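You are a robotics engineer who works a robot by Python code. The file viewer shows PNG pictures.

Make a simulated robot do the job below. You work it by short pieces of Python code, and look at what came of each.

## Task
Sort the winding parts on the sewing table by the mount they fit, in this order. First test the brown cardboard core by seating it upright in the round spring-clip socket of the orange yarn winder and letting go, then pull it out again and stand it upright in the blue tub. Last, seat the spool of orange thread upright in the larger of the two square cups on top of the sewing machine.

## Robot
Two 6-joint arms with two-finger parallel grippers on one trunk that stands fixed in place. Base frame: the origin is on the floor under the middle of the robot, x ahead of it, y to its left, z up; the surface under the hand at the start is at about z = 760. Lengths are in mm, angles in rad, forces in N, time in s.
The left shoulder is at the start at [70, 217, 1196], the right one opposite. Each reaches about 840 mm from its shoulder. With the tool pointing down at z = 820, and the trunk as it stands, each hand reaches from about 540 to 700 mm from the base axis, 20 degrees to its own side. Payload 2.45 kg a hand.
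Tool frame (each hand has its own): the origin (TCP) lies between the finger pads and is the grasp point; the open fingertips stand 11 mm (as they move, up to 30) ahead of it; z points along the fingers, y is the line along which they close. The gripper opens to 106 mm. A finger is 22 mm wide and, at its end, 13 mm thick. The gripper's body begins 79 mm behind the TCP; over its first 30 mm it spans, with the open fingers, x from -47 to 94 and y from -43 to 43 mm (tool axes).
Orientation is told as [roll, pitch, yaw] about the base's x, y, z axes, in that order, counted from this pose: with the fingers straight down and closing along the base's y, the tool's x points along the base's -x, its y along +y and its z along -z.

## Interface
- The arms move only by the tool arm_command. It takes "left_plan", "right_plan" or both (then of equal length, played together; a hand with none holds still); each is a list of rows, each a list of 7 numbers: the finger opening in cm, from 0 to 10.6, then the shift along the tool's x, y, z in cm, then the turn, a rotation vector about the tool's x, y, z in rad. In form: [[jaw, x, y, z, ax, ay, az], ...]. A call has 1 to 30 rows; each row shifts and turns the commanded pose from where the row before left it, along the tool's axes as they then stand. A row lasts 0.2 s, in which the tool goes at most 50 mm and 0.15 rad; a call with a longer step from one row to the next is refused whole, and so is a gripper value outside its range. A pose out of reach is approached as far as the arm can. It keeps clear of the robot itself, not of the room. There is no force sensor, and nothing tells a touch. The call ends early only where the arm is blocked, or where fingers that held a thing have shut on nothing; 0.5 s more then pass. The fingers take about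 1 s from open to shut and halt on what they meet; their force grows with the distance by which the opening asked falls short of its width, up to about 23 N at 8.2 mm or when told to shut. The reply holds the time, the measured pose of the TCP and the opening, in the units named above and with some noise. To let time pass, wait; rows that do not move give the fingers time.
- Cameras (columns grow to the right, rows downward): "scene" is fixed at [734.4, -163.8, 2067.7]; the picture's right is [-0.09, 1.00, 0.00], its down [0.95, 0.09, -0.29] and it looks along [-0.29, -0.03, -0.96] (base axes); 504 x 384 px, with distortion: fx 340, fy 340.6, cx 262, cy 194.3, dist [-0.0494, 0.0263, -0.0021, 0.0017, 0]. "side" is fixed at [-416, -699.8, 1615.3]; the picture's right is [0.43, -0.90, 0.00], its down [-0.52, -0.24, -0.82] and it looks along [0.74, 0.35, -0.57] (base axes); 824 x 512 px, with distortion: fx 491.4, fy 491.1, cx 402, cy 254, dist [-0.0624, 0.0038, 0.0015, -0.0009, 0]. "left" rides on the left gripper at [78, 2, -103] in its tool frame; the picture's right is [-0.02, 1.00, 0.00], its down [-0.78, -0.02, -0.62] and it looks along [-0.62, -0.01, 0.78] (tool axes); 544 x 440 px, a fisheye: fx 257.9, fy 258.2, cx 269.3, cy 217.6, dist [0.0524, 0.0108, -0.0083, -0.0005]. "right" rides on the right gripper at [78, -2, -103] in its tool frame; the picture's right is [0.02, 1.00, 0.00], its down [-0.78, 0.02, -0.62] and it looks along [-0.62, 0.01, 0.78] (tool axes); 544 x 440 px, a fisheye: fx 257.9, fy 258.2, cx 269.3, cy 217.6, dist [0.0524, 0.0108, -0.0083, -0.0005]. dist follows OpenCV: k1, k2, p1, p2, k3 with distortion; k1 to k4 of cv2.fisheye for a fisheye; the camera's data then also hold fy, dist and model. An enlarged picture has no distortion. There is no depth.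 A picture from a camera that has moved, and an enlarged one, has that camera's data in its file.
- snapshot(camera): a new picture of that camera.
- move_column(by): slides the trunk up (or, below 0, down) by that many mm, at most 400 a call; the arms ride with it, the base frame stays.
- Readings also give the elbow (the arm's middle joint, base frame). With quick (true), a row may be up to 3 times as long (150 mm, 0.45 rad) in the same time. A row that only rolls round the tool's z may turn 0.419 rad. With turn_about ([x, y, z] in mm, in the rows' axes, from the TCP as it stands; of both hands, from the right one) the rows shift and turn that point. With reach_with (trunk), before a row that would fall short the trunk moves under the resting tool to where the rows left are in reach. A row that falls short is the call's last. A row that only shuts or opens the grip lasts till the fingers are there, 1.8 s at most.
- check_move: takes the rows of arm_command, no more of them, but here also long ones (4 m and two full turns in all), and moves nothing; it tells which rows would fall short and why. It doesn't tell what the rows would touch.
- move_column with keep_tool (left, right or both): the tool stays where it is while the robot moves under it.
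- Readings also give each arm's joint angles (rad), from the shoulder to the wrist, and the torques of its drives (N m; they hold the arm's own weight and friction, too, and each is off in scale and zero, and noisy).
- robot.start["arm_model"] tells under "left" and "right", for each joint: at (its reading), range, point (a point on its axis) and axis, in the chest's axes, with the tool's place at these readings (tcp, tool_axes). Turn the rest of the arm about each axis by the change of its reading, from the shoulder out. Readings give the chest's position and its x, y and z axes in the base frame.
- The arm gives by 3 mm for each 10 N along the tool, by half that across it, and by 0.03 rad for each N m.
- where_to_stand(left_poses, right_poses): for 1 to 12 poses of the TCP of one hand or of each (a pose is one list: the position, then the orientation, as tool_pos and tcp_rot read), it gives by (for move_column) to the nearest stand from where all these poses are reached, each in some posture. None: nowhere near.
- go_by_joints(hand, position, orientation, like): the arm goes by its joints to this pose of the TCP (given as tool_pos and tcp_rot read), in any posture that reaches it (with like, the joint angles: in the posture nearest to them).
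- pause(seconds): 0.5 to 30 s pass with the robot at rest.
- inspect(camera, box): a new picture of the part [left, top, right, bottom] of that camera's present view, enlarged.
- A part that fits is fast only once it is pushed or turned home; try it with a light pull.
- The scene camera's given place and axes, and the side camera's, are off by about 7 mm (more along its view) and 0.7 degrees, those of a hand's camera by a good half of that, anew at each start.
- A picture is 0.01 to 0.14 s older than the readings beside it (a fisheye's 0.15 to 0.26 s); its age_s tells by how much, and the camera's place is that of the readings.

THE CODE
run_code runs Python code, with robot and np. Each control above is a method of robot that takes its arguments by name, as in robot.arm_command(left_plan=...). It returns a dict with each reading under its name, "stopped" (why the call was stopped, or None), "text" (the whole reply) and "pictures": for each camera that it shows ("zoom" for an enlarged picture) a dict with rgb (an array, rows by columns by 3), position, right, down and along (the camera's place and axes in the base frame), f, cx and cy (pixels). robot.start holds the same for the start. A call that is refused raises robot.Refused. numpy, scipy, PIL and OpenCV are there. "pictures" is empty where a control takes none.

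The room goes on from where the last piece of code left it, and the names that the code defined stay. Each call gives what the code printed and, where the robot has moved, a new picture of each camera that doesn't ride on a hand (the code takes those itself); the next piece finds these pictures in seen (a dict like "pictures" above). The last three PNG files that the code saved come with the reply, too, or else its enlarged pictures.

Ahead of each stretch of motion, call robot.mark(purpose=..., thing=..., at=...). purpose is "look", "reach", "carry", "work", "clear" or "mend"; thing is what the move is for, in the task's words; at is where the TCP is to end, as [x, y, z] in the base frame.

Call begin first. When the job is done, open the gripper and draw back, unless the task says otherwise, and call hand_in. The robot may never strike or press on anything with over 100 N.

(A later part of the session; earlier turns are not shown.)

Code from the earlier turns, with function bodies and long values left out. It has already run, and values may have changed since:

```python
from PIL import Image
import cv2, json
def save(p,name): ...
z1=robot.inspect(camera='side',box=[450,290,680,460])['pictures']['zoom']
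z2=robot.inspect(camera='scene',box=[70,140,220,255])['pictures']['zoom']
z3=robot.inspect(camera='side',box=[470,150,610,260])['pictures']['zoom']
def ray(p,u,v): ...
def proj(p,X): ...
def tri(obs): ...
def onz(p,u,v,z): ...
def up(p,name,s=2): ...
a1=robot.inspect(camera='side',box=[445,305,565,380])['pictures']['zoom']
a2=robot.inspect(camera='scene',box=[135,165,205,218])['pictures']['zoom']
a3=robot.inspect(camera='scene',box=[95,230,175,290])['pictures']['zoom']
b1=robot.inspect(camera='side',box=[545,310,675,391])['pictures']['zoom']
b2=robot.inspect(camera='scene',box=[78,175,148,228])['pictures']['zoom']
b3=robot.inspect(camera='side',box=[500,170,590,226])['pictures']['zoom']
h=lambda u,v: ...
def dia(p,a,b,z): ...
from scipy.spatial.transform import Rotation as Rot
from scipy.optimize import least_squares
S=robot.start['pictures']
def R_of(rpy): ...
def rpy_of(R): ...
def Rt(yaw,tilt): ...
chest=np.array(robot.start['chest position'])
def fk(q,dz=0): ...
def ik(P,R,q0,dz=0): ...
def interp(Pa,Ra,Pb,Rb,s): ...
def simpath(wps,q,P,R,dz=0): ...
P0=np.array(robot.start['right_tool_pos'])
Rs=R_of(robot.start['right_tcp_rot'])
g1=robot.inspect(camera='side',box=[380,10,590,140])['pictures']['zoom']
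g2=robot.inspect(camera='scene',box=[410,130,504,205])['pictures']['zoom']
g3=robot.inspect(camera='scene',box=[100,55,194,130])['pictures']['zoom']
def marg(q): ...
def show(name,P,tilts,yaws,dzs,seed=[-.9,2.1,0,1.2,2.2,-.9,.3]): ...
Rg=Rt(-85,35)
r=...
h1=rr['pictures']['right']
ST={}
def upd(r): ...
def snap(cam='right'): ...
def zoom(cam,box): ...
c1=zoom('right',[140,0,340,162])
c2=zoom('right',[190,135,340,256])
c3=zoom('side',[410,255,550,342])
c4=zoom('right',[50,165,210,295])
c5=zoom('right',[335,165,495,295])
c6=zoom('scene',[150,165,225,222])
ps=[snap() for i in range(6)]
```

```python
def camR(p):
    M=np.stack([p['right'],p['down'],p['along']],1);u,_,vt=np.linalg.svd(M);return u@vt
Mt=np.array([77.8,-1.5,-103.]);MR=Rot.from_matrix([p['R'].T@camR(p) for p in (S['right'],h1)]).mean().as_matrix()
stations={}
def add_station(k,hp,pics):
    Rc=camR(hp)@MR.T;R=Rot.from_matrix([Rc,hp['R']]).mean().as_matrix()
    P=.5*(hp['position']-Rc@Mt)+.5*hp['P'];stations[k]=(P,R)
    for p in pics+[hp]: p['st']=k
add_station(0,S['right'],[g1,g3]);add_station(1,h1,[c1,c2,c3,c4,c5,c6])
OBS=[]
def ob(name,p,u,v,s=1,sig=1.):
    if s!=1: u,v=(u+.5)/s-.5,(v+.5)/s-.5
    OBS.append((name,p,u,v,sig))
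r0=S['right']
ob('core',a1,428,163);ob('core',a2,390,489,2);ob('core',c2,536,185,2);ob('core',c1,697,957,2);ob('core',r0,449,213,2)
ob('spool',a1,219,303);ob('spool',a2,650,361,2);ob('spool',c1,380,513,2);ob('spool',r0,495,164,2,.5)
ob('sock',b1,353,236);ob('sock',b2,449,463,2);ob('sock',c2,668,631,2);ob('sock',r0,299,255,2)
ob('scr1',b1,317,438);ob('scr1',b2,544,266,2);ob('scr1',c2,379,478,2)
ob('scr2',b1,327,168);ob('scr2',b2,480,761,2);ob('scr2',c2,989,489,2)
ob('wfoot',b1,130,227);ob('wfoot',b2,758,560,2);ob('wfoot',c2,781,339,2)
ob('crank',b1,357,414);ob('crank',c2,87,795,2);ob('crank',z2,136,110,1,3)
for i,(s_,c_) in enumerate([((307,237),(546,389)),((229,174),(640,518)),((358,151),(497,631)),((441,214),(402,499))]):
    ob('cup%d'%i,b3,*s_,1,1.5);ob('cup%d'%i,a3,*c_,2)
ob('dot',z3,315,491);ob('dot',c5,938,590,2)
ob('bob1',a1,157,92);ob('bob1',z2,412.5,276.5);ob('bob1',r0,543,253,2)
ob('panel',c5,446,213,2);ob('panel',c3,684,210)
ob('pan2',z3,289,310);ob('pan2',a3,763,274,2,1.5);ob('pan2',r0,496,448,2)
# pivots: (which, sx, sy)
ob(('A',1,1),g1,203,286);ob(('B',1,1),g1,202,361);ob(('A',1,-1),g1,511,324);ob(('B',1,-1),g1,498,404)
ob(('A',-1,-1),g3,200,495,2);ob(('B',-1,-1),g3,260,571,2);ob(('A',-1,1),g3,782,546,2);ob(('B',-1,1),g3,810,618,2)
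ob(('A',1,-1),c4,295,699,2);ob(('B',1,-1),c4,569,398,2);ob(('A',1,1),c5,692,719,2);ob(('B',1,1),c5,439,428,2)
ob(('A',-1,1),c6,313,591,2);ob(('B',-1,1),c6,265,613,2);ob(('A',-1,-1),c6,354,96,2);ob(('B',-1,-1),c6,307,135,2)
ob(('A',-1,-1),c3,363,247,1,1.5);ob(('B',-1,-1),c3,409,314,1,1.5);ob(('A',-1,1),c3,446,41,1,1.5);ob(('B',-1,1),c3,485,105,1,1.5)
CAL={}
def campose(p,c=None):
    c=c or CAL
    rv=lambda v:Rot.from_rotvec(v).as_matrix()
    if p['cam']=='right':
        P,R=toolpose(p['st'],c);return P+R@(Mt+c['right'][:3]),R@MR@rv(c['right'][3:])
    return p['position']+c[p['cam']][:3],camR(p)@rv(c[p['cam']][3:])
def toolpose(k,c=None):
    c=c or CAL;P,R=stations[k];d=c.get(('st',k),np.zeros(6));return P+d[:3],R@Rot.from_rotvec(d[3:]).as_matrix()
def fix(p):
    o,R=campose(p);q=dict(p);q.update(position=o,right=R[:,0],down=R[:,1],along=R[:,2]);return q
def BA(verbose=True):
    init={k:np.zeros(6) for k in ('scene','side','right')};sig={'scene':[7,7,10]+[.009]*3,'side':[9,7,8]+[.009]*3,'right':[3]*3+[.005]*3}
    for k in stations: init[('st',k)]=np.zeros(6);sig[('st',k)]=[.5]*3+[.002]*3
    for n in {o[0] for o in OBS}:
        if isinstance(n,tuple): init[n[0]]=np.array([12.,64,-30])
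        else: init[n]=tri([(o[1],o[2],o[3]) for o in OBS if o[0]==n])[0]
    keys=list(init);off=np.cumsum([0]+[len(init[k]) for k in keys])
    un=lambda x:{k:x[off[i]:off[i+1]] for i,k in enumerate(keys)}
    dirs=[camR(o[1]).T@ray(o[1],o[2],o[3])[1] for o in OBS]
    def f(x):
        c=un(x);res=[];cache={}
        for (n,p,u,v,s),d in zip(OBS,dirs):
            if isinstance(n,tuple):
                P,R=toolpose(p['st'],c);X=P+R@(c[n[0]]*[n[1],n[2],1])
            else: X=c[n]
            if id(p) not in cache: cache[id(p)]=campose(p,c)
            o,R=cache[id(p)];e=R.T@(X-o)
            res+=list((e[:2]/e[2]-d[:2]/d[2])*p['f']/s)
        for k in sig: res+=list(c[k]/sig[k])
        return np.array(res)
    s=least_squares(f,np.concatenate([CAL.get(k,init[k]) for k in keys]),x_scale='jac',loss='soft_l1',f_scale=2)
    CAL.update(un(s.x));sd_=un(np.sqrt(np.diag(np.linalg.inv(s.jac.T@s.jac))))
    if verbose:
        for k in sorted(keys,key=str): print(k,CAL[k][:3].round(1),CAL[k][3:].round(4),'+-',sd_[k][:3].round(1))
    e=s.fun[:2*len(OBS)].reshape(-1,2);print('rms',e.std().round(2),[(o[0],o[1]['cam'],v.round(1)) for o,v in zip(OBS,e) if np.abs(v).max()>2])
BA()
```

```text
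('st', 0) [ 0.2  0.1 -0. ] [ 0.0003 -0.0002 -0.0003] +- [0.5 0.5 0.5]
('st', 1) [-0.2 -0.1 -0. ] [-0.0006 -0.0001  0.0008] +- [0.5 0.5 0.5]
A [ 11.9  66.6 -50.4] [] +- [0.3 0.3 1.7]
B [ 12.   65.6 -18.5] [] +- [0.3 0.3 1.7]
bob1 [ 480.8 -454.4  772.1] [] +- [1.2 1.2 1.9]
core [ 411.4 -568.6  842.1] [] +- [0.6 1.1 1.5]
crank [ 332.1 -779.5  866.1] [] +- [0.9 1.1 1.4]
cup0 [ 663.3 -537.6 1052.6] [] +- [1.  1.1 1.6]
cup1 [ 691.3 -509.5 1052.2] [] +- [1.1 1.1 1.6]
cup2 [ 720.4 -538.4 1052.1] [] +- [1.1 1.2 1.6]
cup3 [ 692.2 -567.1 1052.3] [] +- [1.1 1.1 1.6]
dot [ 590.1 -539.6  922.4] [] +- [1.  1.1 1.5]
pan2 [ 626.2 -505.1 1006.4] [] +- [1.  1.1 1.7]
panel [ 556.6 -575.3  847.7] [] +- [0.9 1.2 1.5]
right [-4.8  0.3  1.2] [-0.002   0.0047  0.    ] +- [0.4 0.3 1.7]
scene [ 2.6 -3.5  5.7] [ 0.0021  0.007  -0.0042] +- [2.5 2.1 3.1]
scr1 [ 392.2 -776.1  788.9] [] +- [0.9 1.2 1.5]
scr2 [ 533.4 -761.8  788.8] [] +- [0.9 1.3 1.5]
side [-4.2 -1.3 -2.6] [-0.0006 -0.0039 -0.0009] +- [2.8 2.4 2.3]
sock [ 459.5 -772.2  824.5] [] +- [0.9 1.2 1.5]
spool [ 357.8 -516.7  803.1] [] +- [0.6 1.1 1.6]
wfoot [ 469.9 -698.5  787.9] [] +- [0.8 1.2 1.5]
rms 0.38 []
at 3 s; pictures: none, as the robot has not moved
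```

```python
def circ(c,r,ax=(0,0,1),n=48):
    ax=np.array(ax,float);ax/=np.linalg.norm(ax);a=np.cross(ax,[1,0,0]);a/=np.linalg.norm(a);b=np.cross(ax,a);t=np.linspace(0,2*np.pi,n,endpoint=False)
    return np.array(c)+r*(np.outer(np.cos(t),a)+np.outer(np.sin(t),b))
def over(p,sets,name=None,s=2,crop=None):
    q=fix(p);im=cv2.resize(p['rgb'],None,fx=s,fy=s,interpolation=cv2.INTER_CUBIC).copy()
    cols=[(255,0,0),(0,255,0),(0,255,255),(255,0,255),(255,255,0),(0,0,255)]
    for i,X in enumerate(sets):
        for u,v in proj(q,X): cv2.circle(im,(int(round((u+.5)*s-.5)),int(round((v+.5)*s-.5))),1,cols[i%6],-1)
    if crop: im=im[crop[1]:crop[3],crop[0]:crop[2]]
    if name: Image.fromarray(im).save(name)
    return im
def fitcirc(obs,x0,fixed={},ax=(0,0,1)):
    # obs: (pic,[(u,v)],scale)
    rays=[ray(fix(p),(u+.5)/s-.5,(v+.5)/s-.5) for p,pts,s in obs for u,v in pts];ax=np.array(ax,float)
    def f(x):
        res=[]
        for o,d in rays:
            X=o+d*((x[:3]-o)@ax)/(d@ax);e=X-x[:3];n=np.linalg.norm(e);t=np.cross(ax,e/n);m=np.cross(t,d);m/=np.linalg.norm(m)
            res.append((n-x[3])*abs(m@e/n))
        return np.r_[res,[(x[k]-v)*10 for k,v in fixed.items()]]
    s=least_squares(f,np.array(x0,float));return s.x.round(1),s.fun.std().round(2)
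print('core bottom',fitcirc([(c1,[(633,575),(665,548),(706,539),(749,551),(781,584)],2),(a1,[(349,340),(360,363),(384,376),(412,378),(438,370)],1),(a2,[(529,545),(534,577),(523,610),(497,630),(464,635),(432,622)],2)],[411,-569,757,18]))
print('core top',fitcirc([(c2,[(405,185),(420,150),(465,122),(536,110),(604,124),(655,155),(668,193),(648,228),(598,253),(535,260),(470,248),(422,220)],2),(a2,[(333,487),(342,461),(365,441),(393,436),(421,444),(441,466),(446,493),(437,519),(414,538),(385,544),(357,536),(338,515)],2)],[411,-569,842,15]))
print('spool bottom',fitcirc([(c1,[(334,193),(372,177),(419,187),(464,221),(497,271)],2),(a1,[(166,412),(187,428),(213,433),(238,427),(253,411)],1)],[358,-517,757,16]))
print('spool top',fitcirc([(c1,[(268,490),(289,538),(327,580),(373,604),(419,608),(459,596),(484,565)],2),(a1,[(171,299),(180,281),(199,270),(225,269),(248,279),(264,294)],1),(a2,[(591,365),(597,339),(617,317),(645,306),(674,309),(699,326),(711,352)],2)],[358,-517,803,16]))
print('sock base',fitcirc([(c2,[(567,521),(593,500),(640,490),(690,490),(735,500)],2),(b1,[(273,285),(290,313),(318,329),(350,335),(382,330),(402,315)],1),(b2,[(569,460),(571,500),(550,540),(515,562),(475,568)],2)],[459,-772,800,23]))
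print('sock in',fitcirc([(b2,[(377,462),(388,432),(413,408),(445,396),(480,398),(521,450),(517,480),(498,510),(466,529),(432,532),(400,518),(381,494)],2),(b1,[(298,222),(309,205),(335,198),(365,202),(391,216),(407,237),(408,258),(395,272),(370,277),(340,271)],1),(c2,[(585,631),(620,651),(668,657),(751,632),(668,604)],2)],[459,-772,824,19]))
c=CAL['core'];s_=CAL['spool']
sets=[circ(c,15),circ([c[0],c[1],757],18.5),circ(s_,16),circ([s_[0],s_[1],757],16)]
over(c1,sets,'o1.png');over(a1,sets,'o2.png')
```

```text
core bottom (array([ 411.5, -568.8,  756.8,   17.5]), np.float64(0.32))
core top (array([ 411.6, -568.8,  842.7,   15. ]), np.float64(0.23))
spool bottom (array([ 357.5, -516.8,  757.3,   15.9]), np.float64(0.16))
spool top (array([ 357.7, -516.9,  802.8,   16.3]), np.float64(0.22))
sock base (array([ 459.1, -772.3,  798.8,   23.4]), np.float64(0.45))
sock in (array([ 459.5, -772.2,  824.4,   19.4]), np.float64(0.34))
at 3 s; pictures: o1.png, o2.png
```

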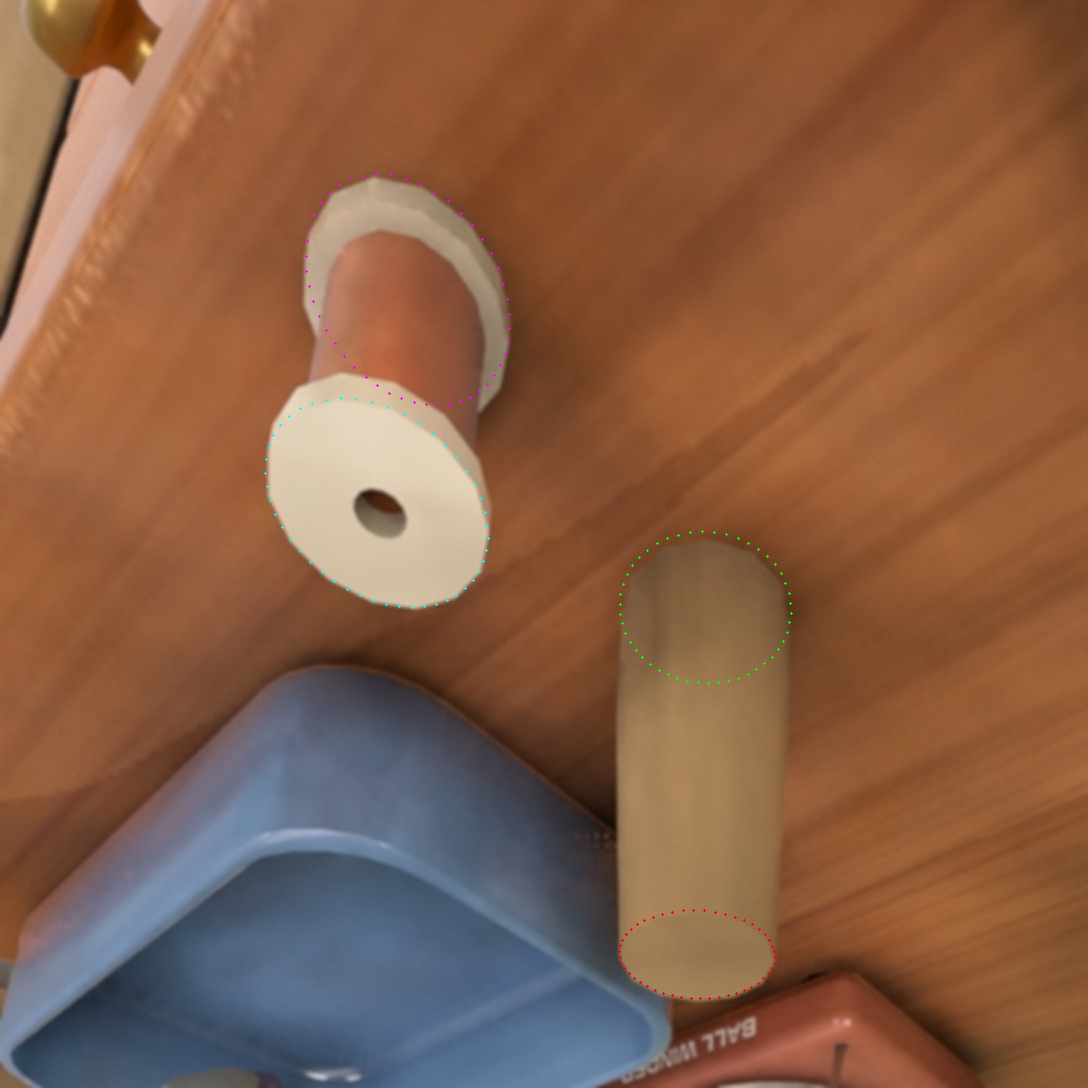

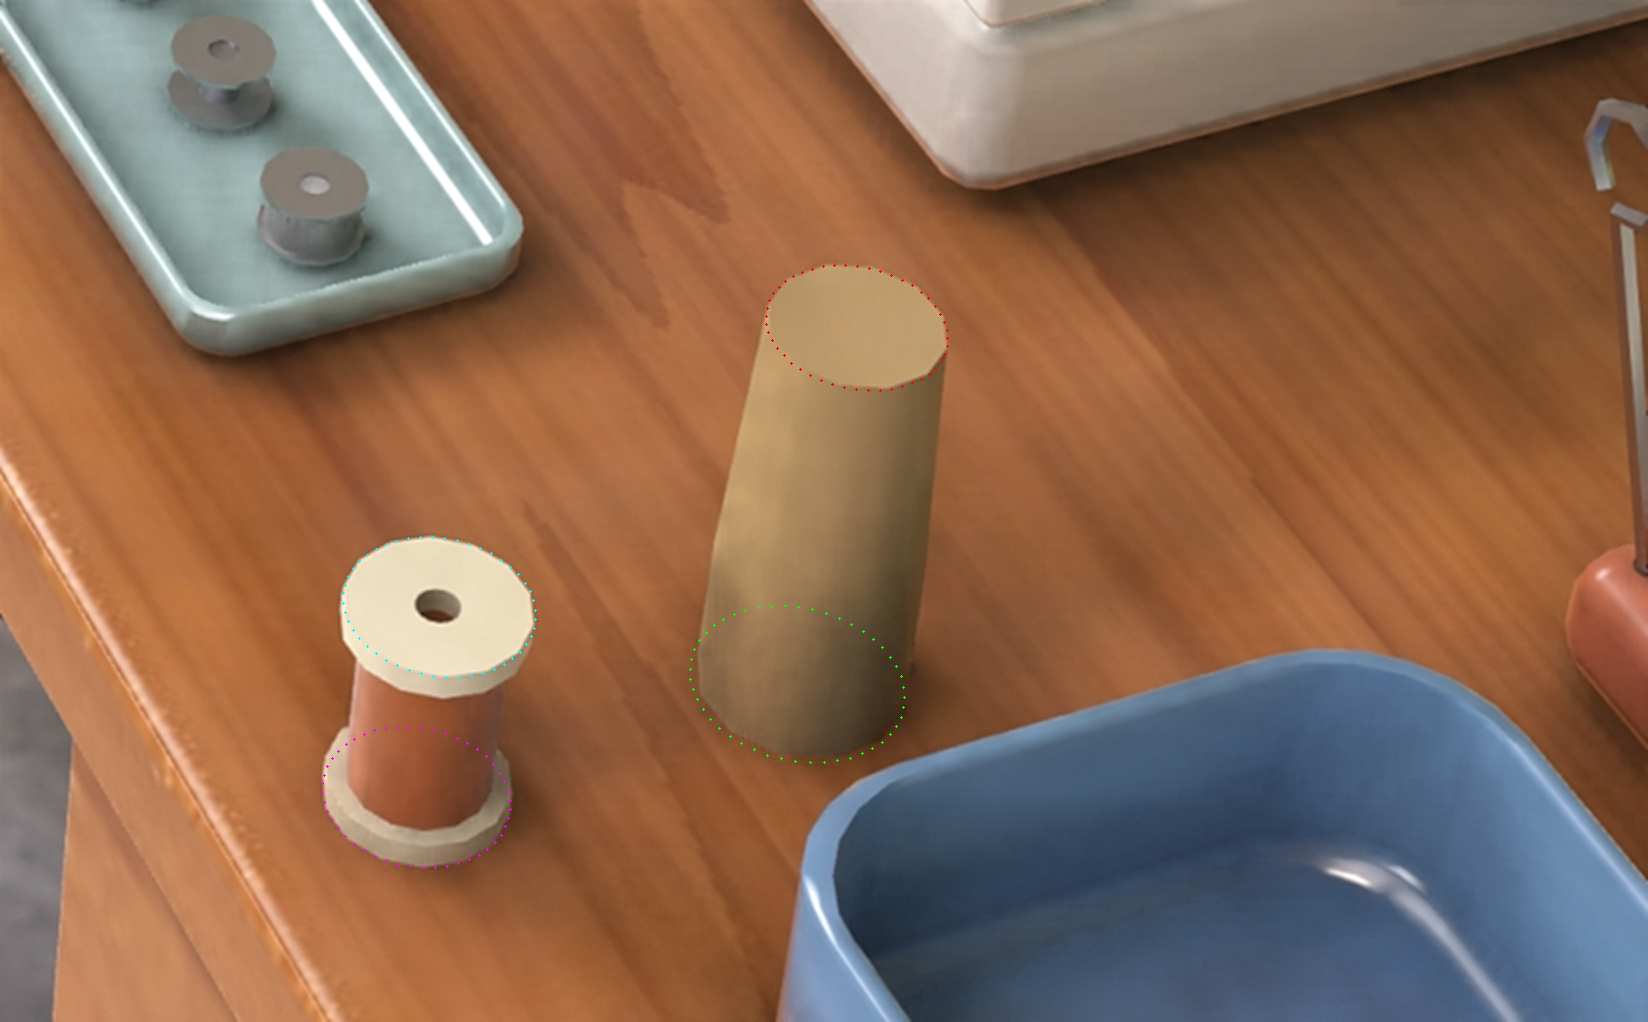

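```python
from scipy.interpolate import PchipInterpolator
from scipy.spatial.transform import Slerp
def mkrows(wps,jaw,step=40,start=None,n=None):
    P,R=start or (ST['P'],ST['R'])
    Ps=np.array([P]+[w[0] for w in wps],float);Rr=Rot.from_matrix([R]+[w[1] for w in wps])
    seg=np.maximum(np.linalg.norm(np.diff(Ps,axis=0),axis=1),(Rr[:-1].inv()*Rr[1:]).magnitude()*50/.15)+1e-6
    t=np.r_[0,np.cumsum(seg)];fp=PchipInterpolator(t,Ps);fr=Slerp(t,Rr)
    n=n or int(np.ceil(t[-1]/step+(1.6 if t[-1]>step else 0)))
    w=np.ones(n)
    if n>=4: w[0]=w[-1]=.4;w[1]=w[-2]=.8
    elif n==3: w[0]=w[-1]=.6
    ss=np.cumsum(w)/w.sum();rows=[];poses=[]
    for s in ss:
        Pn=fp(min(s*t[-1],t[-1]));Rn=fr(min(s*t[-1],t[-1])).as_matrix()
        j=jaw(s) if callable(jaw) else jaw
        rows.append([float(j)]+[float(v) for v in R.T@(Pn-P)/10]+[float(v) for v in Rot.from_matrix(R.T@Rn).as_rotvec()]);P,R=Pn,Rn;poses.append((P,R))
    return rows,poses
def rep(r):
    upd(r);print('t',r['t'],'stopped',r['stopped'],'P',ST['P'],'rot',r['right_tcp_rot'],'op',ST['op'],'q',ST['q'],'tq',ST['tq'],'dz',round(ST['dz'],1))
def go(wps,jaw,step=40,n=None,start=None):
    rows,poses=mkrows(wps,jaw,step,start or ST.get('cmd'),n)
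    ck=robot.check_move(right_plan=rows)['text']
    if 'every row' not in ck: print('NOT MOVED',ck);return None
    r=robot.arm_command(right_plan=rows);rep(r);ST['cmd']=poses[-1]
    print('  err',(ST['P']-poses[-1][0]).round(1),Rot.from_matrix(ST['R']@poses[-1][1].T).as_rotvec().round(3));return r
def grip(j):
    r=robot.arm_command(right_plan=[[j,0,0,0,0,0,0]]);rep(r);return r
fl=lambda X:[float(round(v,1)) for v in X]
G=np.array([411.5,-568.8,823.]);Pg=G-Rg[:,2]*12
robot.mark(purpose='reach',thing='brown cardboard core',at=fl(Pg))
r=go([(Pg,Rg)],6.0,step=30,start=toolpose(1))
h2=snap();d1=zoom('right',[150,60,390,300]);d2=zoom('side',[440,290,580,377]);add_station(2,h2,[d1,d2])
over(d1,sets,'o1.png');over(d2,sets,'o2.png',1)
```

```text
t 5.2 stopped None P [ 411.3 -561.9  835.6] rot [0.009, -0.612, -1.487] op 60.4 q [-0.152  1.037  0.     1.789  0.41  -1.59   1.679] tq [ 9.41 13.64  0.35  3.95 -0.85 -0.15  0.07] dz 0.2
  err [0.4 0.  2.8] [-0.001 -0.007  0.002]
at 5 s; pictures: scene, side, o1.png, o2.png
```

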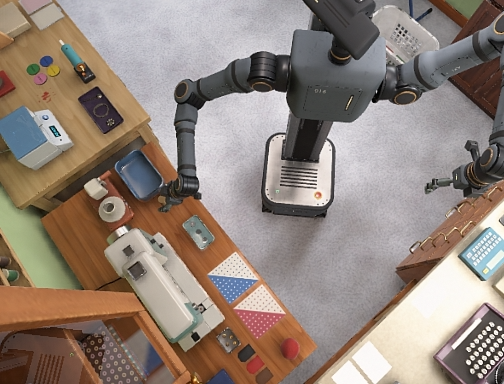

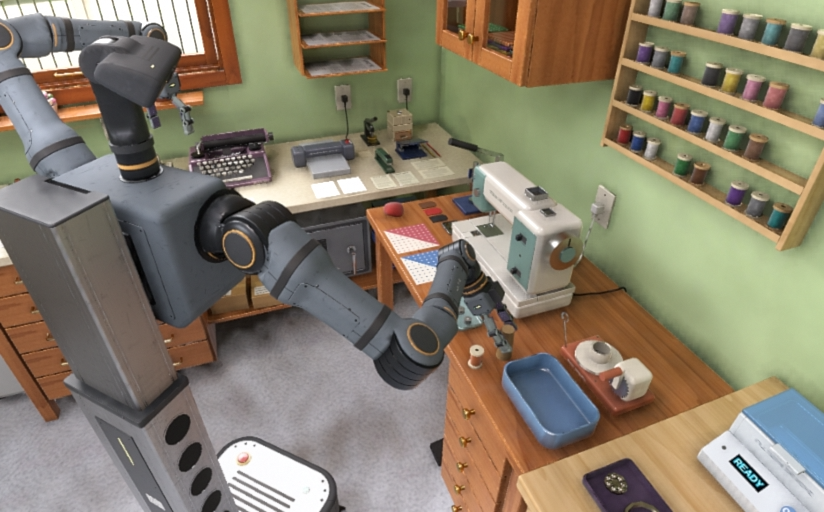

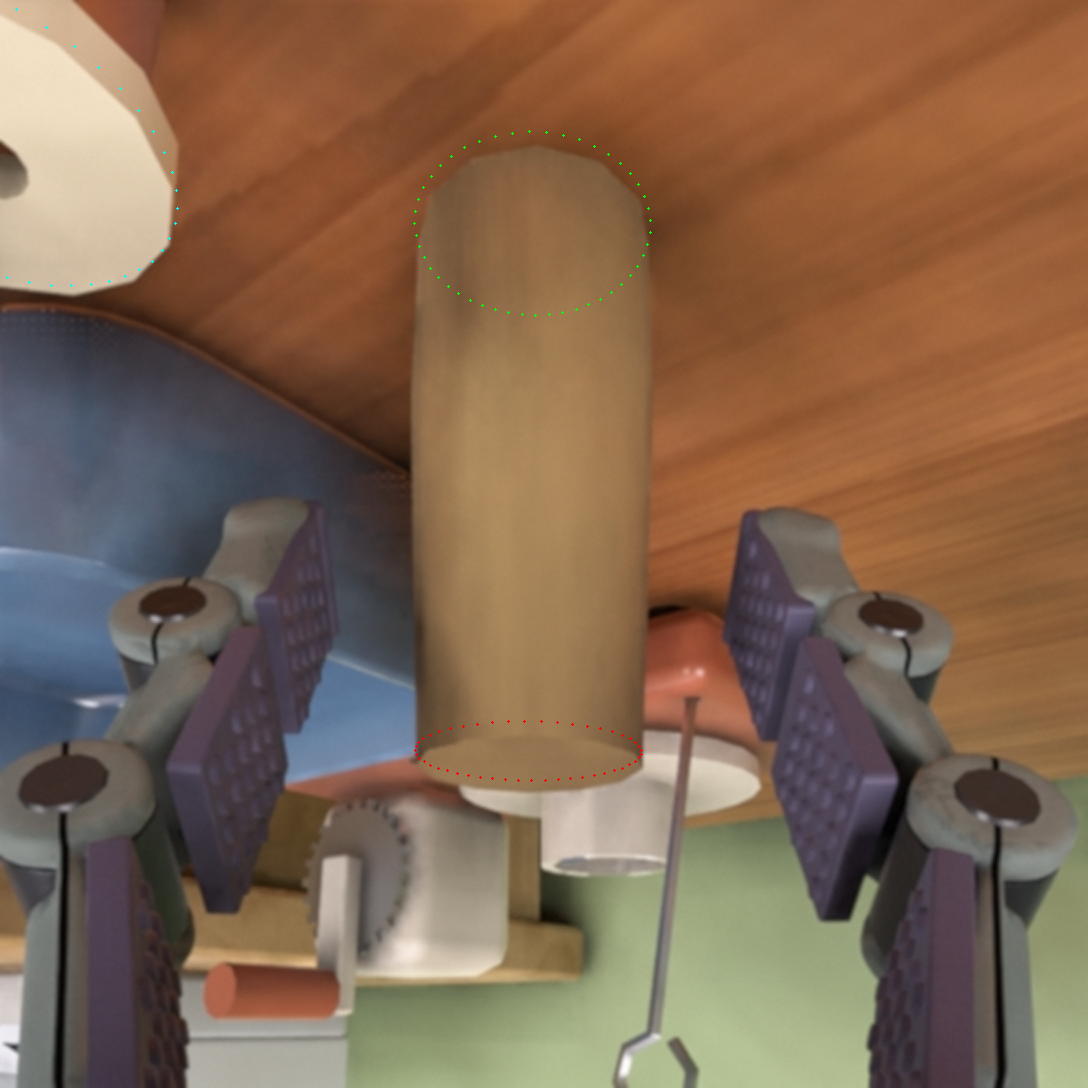

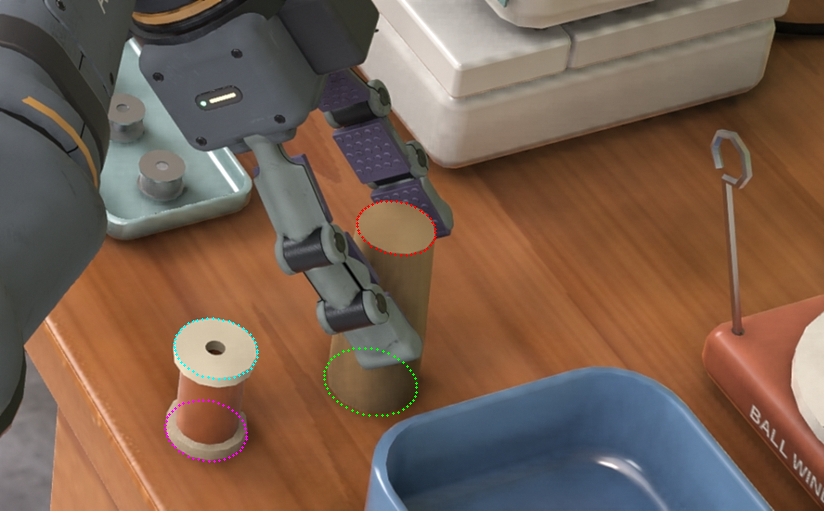

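```python
ob('core',d1,529,763,2);ob('wfoot',d1,691,699,2);ob('sock',d1,609,865,2);ob('crank',d1,220,990,2)
ob(('A60',1,-1),d1,63,780,2);ob(('B60',1,-1),d1,173,601,2);ob(('A60',1,1),d1,997,795,2);ob(('B60',1,1),d1,891,616,2)
ob(('A60',-1,-1),d2,338,247,1,1.5);ob(('B60',-1,-1),d2,381,304,1,1.5);ob(('A60',-1,1),d2,384,96,1,1.5);ob(('B60',-1,1),d2,422,157,1,1.5)
grip(0)
d3=zoom('right',[150,60,390,300]);d4=zoom('side',[440,290,580,377]);add_station(3,d3,[d4])
up(d3,'o1.png');save(d4,'o2.png')
if 24<ST['op']<38:
    robot.mark(purpose='carry',thing='brown cardboard core',at=[455,-767,880])
    r=robot.move_column(by=80);rep(r)
    d5=zoom('right',[150,60,390,300]);add_station(4,d5,[]);up(d5,'o3.png')
```

```text
t 6.1 stopped None P [ 411.4 -561.8  835.3] rot [0.002, -0.609, -1.484] op 31.5 q [-0.148  1.033  0.     1.787  0.408 -1.593  1.674] tq [10.22 12.45  0.52  3.53 -0.82 -0.08  0.06] dz 0.2
t 7.8 stopped None P [ 411.3 -560.3  913.9] rot [0.002, -0.609, -1.484] op 31.5 q [-0.147  1.033  0.     1.787  0.41  -1.595  1.674] tq [ 9.55 13.88  0.45  3.95 -0.84 -0.16  0.08] dz 79.6
at 8 s; pictures: scene, side, o1.png, o2.png, o3.png
```

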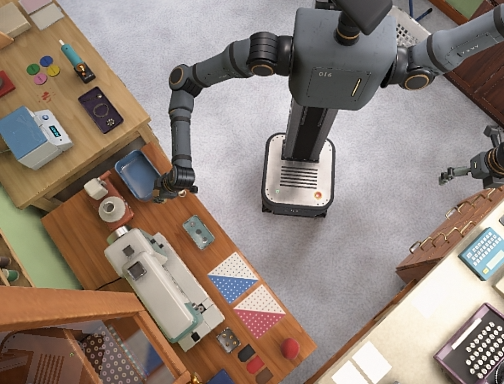

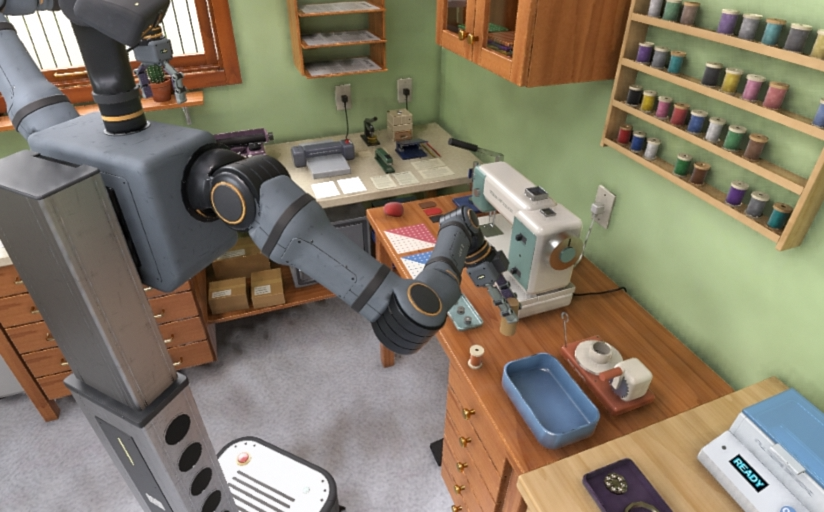

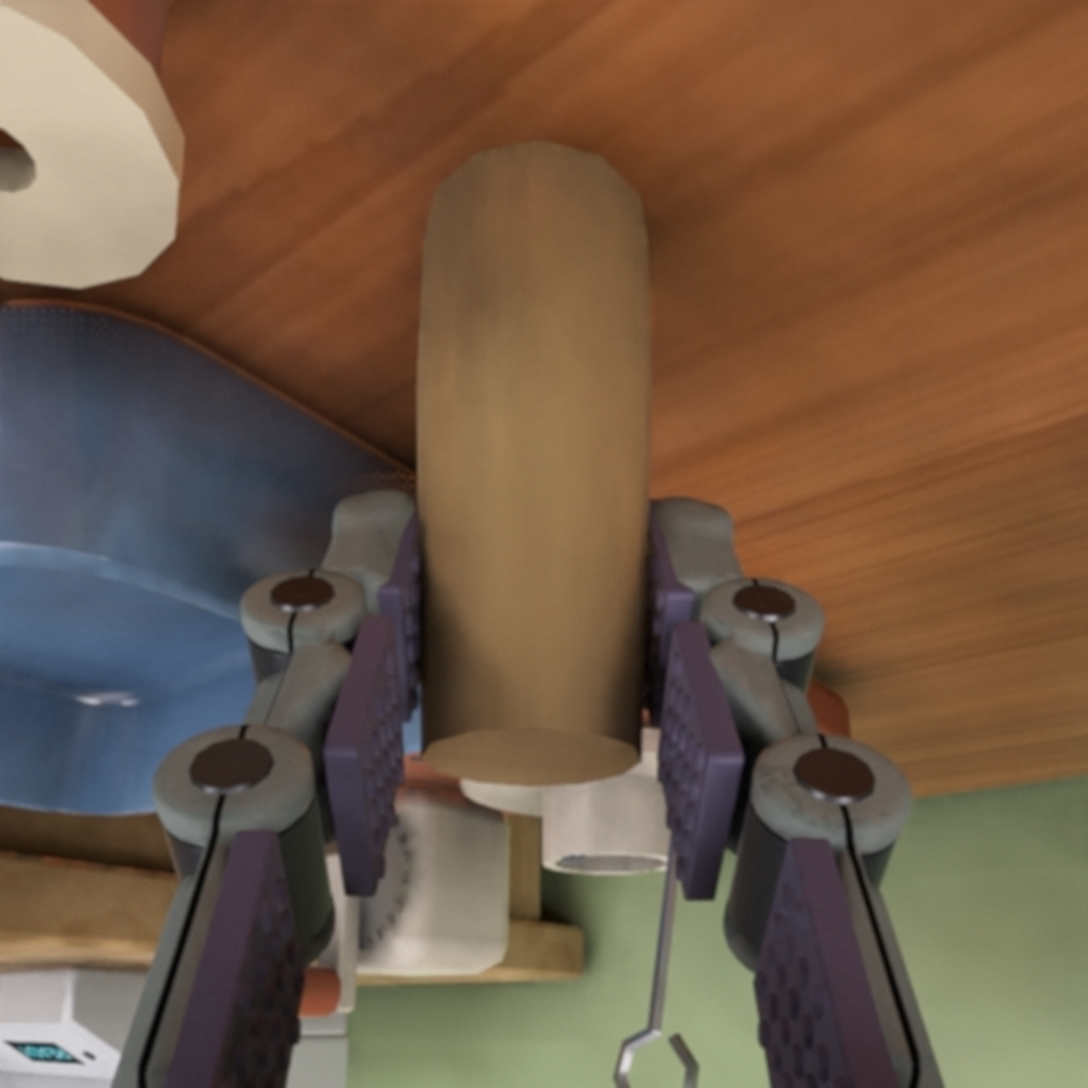

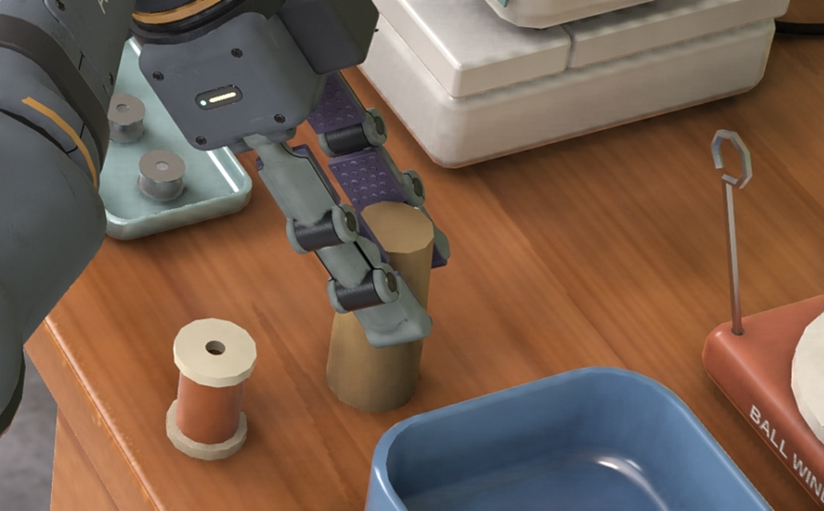

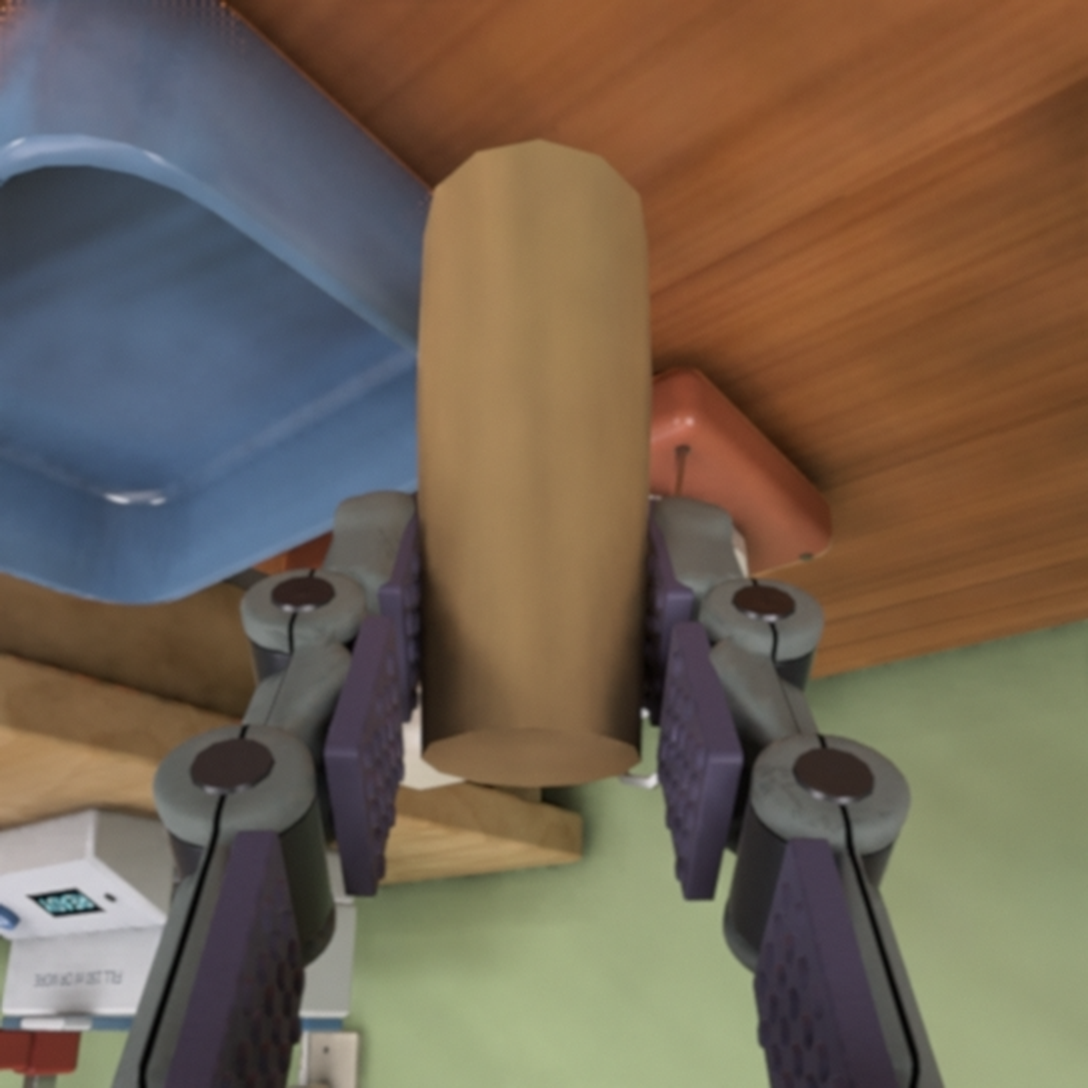

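```python
OBS[:]=[o for o in OBS if not (o[1] is d1 and isinstance(o[0],str))]
ob('sock',d3,609,863,2);ob('wfoot',d5,683,448,2);ob('scr2',d5,806,556,2)
for p in (d3,):
    ob(('A31',1,-1),p,231,764,2);ob(('B31',1,-1),p,302,593,2);ob(('A31',1,1),p,834,773,2);ob(('B31',1,1),p,764,601,2)
ob(('A31',-1,-1),d4,351,222,1,1.5);ob(('B31',-1,-1),d4,392,283,1,1.5);ob(('A31',-1,1),d4,380,127,1,1.5);ob(('B31',-1,1),d4,418,187,1,1.5)
BA()
d6=zoom('side',[445,270,585,357]);d6['st']=4
d7=zoom('scene',[130,165,214,229]);d7['st']=4
P3,R3=toolpose(3);cb=R3.T@(np.array([CAL['core'][0],CAL['core'][1],CAL['core'][2]-85.5])-P3);ctp=R3.T@(CAL['core']-P3)
print(cb,ctp)
def coresets(k):
    P,R=toolpose(k);b=P+R@cb;t=P+R@ctp;return [circ(t,15,t-b),circ(b,17.3,t-b),circ(b+(t-b)*.33,18,t-b)]
over(d5,coresets(4),'o1.png');over(d6,coresets(4),'o2.png',4,[1100,600,2000,1700]);over(d7,coresets(4),'o3.png')
```

```text
('st', 0) [ 0.2  0.1 -0. ] [-0.0002 -0.0003 -0.0005] +- [0.5 0.5 0.5]
('st', 1) [-0.2  0.4 -0.1] [-0.0005  0.0003  0.0007] +- [0.4 0.4 0.4]
('st', 2) [ 0.1 -0.1  0.1] [0.     0.0001 0.0003] +- [0.5 0.4 0.5]
('st', 3) [ 0.  -0.2 -0. ] [-0.0001 -0.0002 -0.0003] +- [0.4 0.4 0.4]
('st', 4) [-0.1 -0.1  0.1] [ 0.0002 -0.0003  0.0001] +- [0.4 0.5 0.5]
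A [ 12.   66.6 -50.3] [] +- [0.3 0.3 1.6]
A31 [ 11.3  29.2 -30.2] [] +- [0.6 0.3 1.8]
A60 [ 10.5  44.8 -32. ] [] +- [0.6 0.4 1.8]
B [ 12.1  65.6 -18.4] [] +- [0.3 0.3 1.6]
B31 [11.5 28.3  1.7] [] +- [0.5 0.3 1.8]
B60 [11.4 43.2 -0.9] [] +- [0.5 0.4 1.8]
bob1 [ 480.6 -453.8  772. ] [] +- [1.1 1.1 1.9]
core [ 411.3 -568.1  841.9] [] +- [0.4 1.  1.4]
crank [ 332.1 -779.   865.6] [] +- [0.7 1.  1.4]
cup0 [ 663.2 -537.1 1052.3] [] +- [0.9 1.  1.5]
cup1 [ 691.1 -509.  1051.9] [] +- [1.  1.  1.6]
cup2 [ 720.2 -537.9 1051.7] [] +- [1.  1.1 1.6]
cup3 [ 692.1 -566.6 1052. ] [] +- [1.  1.  1.5]
dot [ 590.  -539.1  922.1] [] +- [0.9 1.  1.4]
pan2 [ 626.1 -504.6 1006.2] [] +- [1.  1.  1.6]
panel [ 556.5 -574.7  847.4] [] +- [0.8 1.1 1.5]
right [-4.8  0.2  1.3] [-0.0016  0.0052 -0.0001] +- [0.4 0.2 1.7]
scene [ 2.5 -4.1  5.5] [ 0.0022  0.0078 -0.005 ] +- [2.4 1.9 2.9]
scr1 [ 392.2 -775.5  788.4] [] +- [0.7 1.1 1.4]
scr2 [ 533.4 -761.2  788.3] [] +- [0.7 1.2 1.4]
side [-3.8 -1.8 -2.7] [-0.0006 -0.0048 -0.0003] +- [2.6 2.1 2.2]
sock [ 459.5 -771.6  824. ] [] +- [0.6 1.1 1.3]
spool [ 357.6 -516.2  803. ] [] +- [0.5 1.  1.5]
wfoot [ 469.9 -697.9  787.5] [] +- [0.6 1.1 1.4]
rms 0.36 []
[38.93443667 -0.72998575 67.41789095] [-9.93712152 -0.56151888 -2.73759649]
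at 8 s; pictures: o1.png, o2.png, o3.png
```

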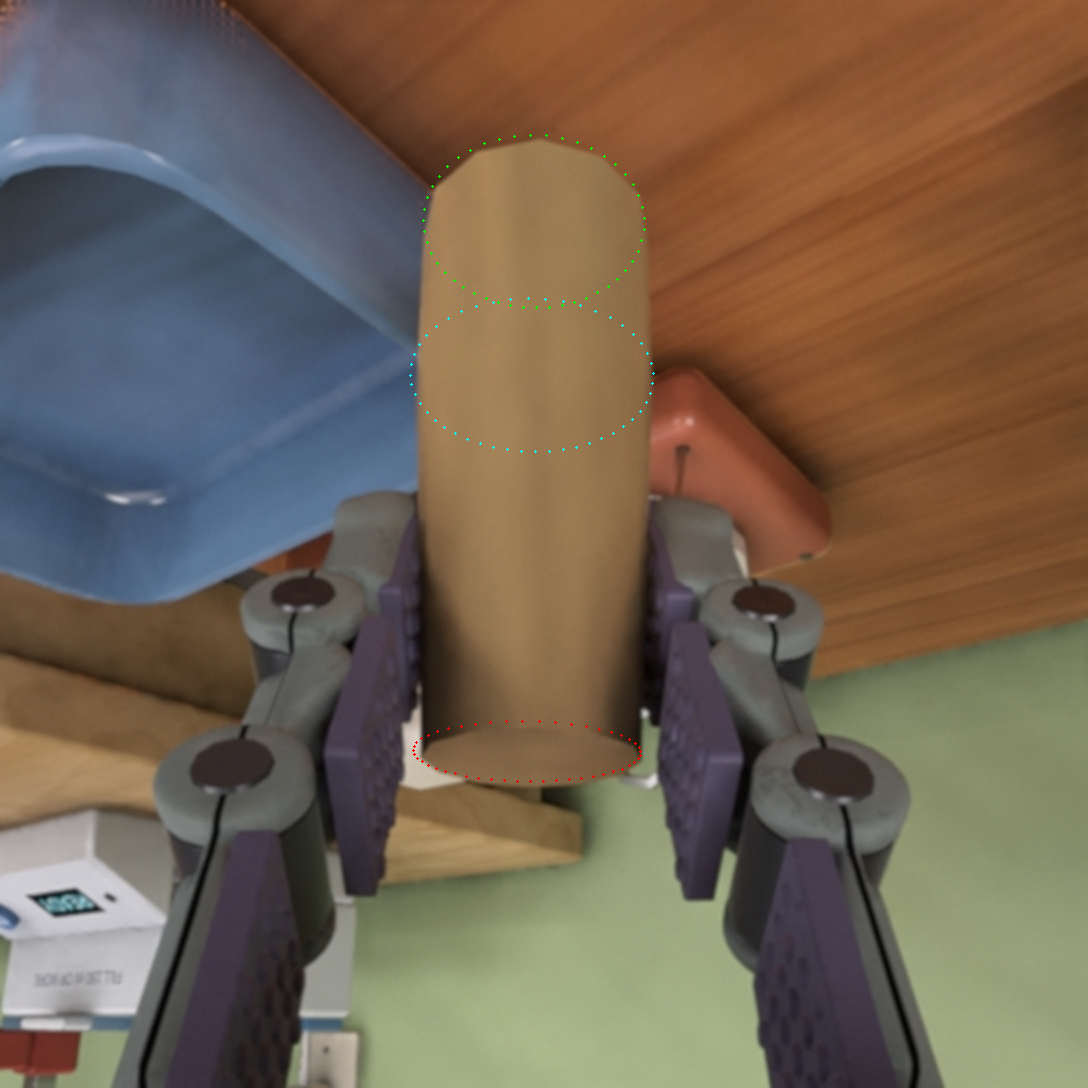

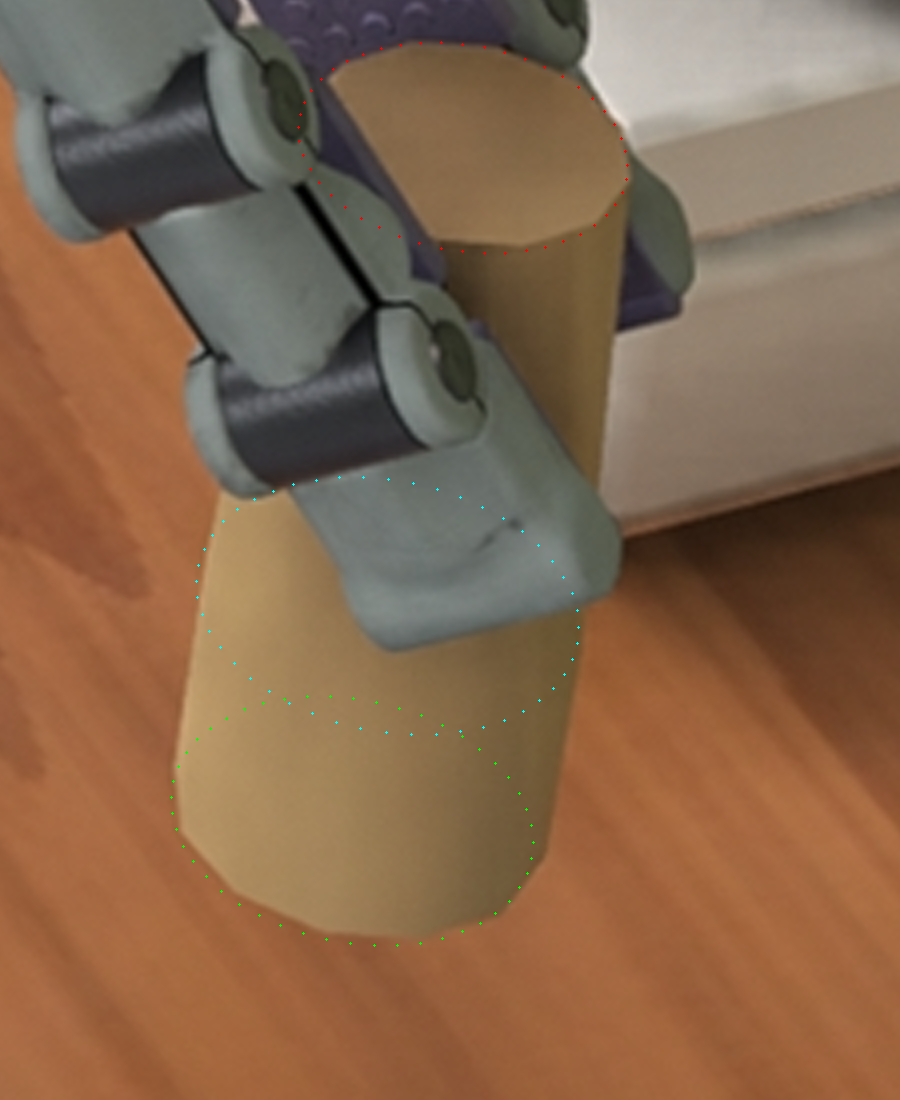

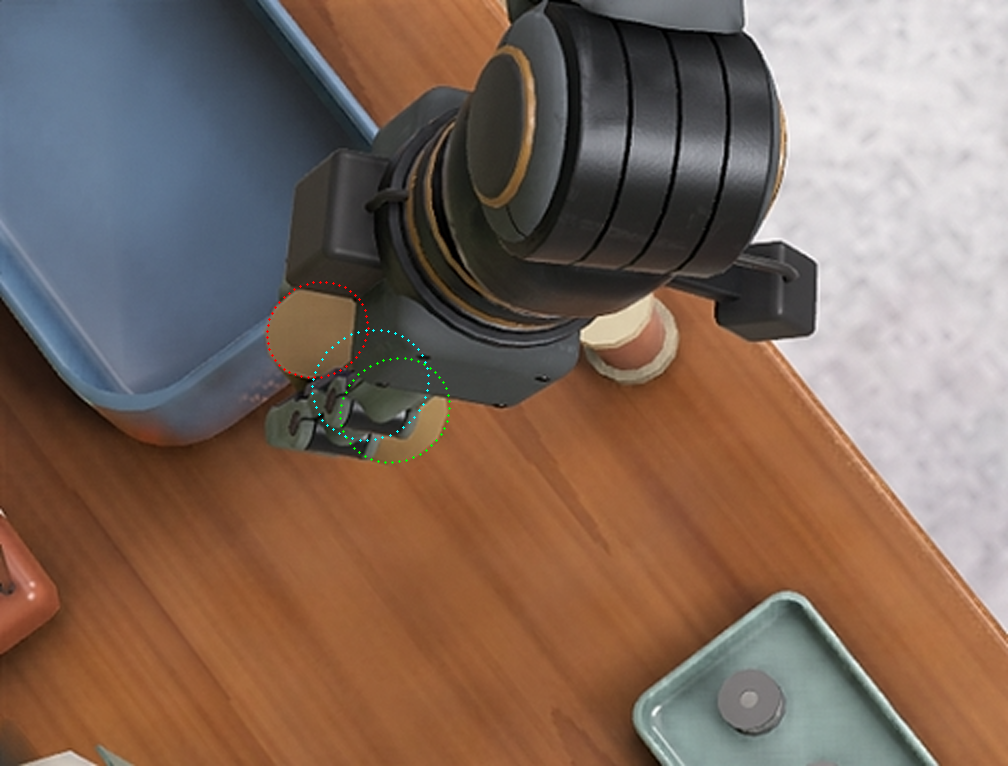

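```python
Rk=Rt(-50,35)
sock=CAL['sock'].copy()
Pab=sock+[0,0,11]-Rk@cb
print(Pab,Rk@(ctp-cb))
ST['cmd']=toolpose(4)
robot.mark(purpose='carry',thing='brown cardboard core',at=fl(Pab))
r=go([([428,-600,990],Rt(-83,35)),([450,-700,1006],Rt(-66,35)),(Pab+[0,4,45],Rk),(Pab,Rk)],0,step=38)
e1=zoom('right',[190,40,350,170]);e2=zoom('side',[535,290,665,371]);e3=zoom('scene',[72,175,148,233]);add_station(5,e1,[e2,e3])
socksets=lambda:[circ(CAL['sock'],19.4),circ(CAL['sock'],23.5)]
over(e1,coresets(5)[:2]+socksets(),'o1.png');over(e2,coresets(5)[:2]+socksets(),'o2.png');over(e3,coresets(5)[:2]+socksets(),'o3.png')
```

```text
[ 455.69437526 -765.92426211  912.60184486] [-3.55248085e-03  2.66321609e-01  8.54995851e+01]
NOT MOVED right hand would fall short: row 5, 6, 7, 8, 9 (row 5: the arm can't take that pose from this posture; short by 36.0 mm and 0.087 rad; another posture of the arm reaches the last pose; with reach_with the robot looks for a place from which the rows are in reach)
at 8 s; pictures: scene, side, o1.png, o2.png, o3.png
```

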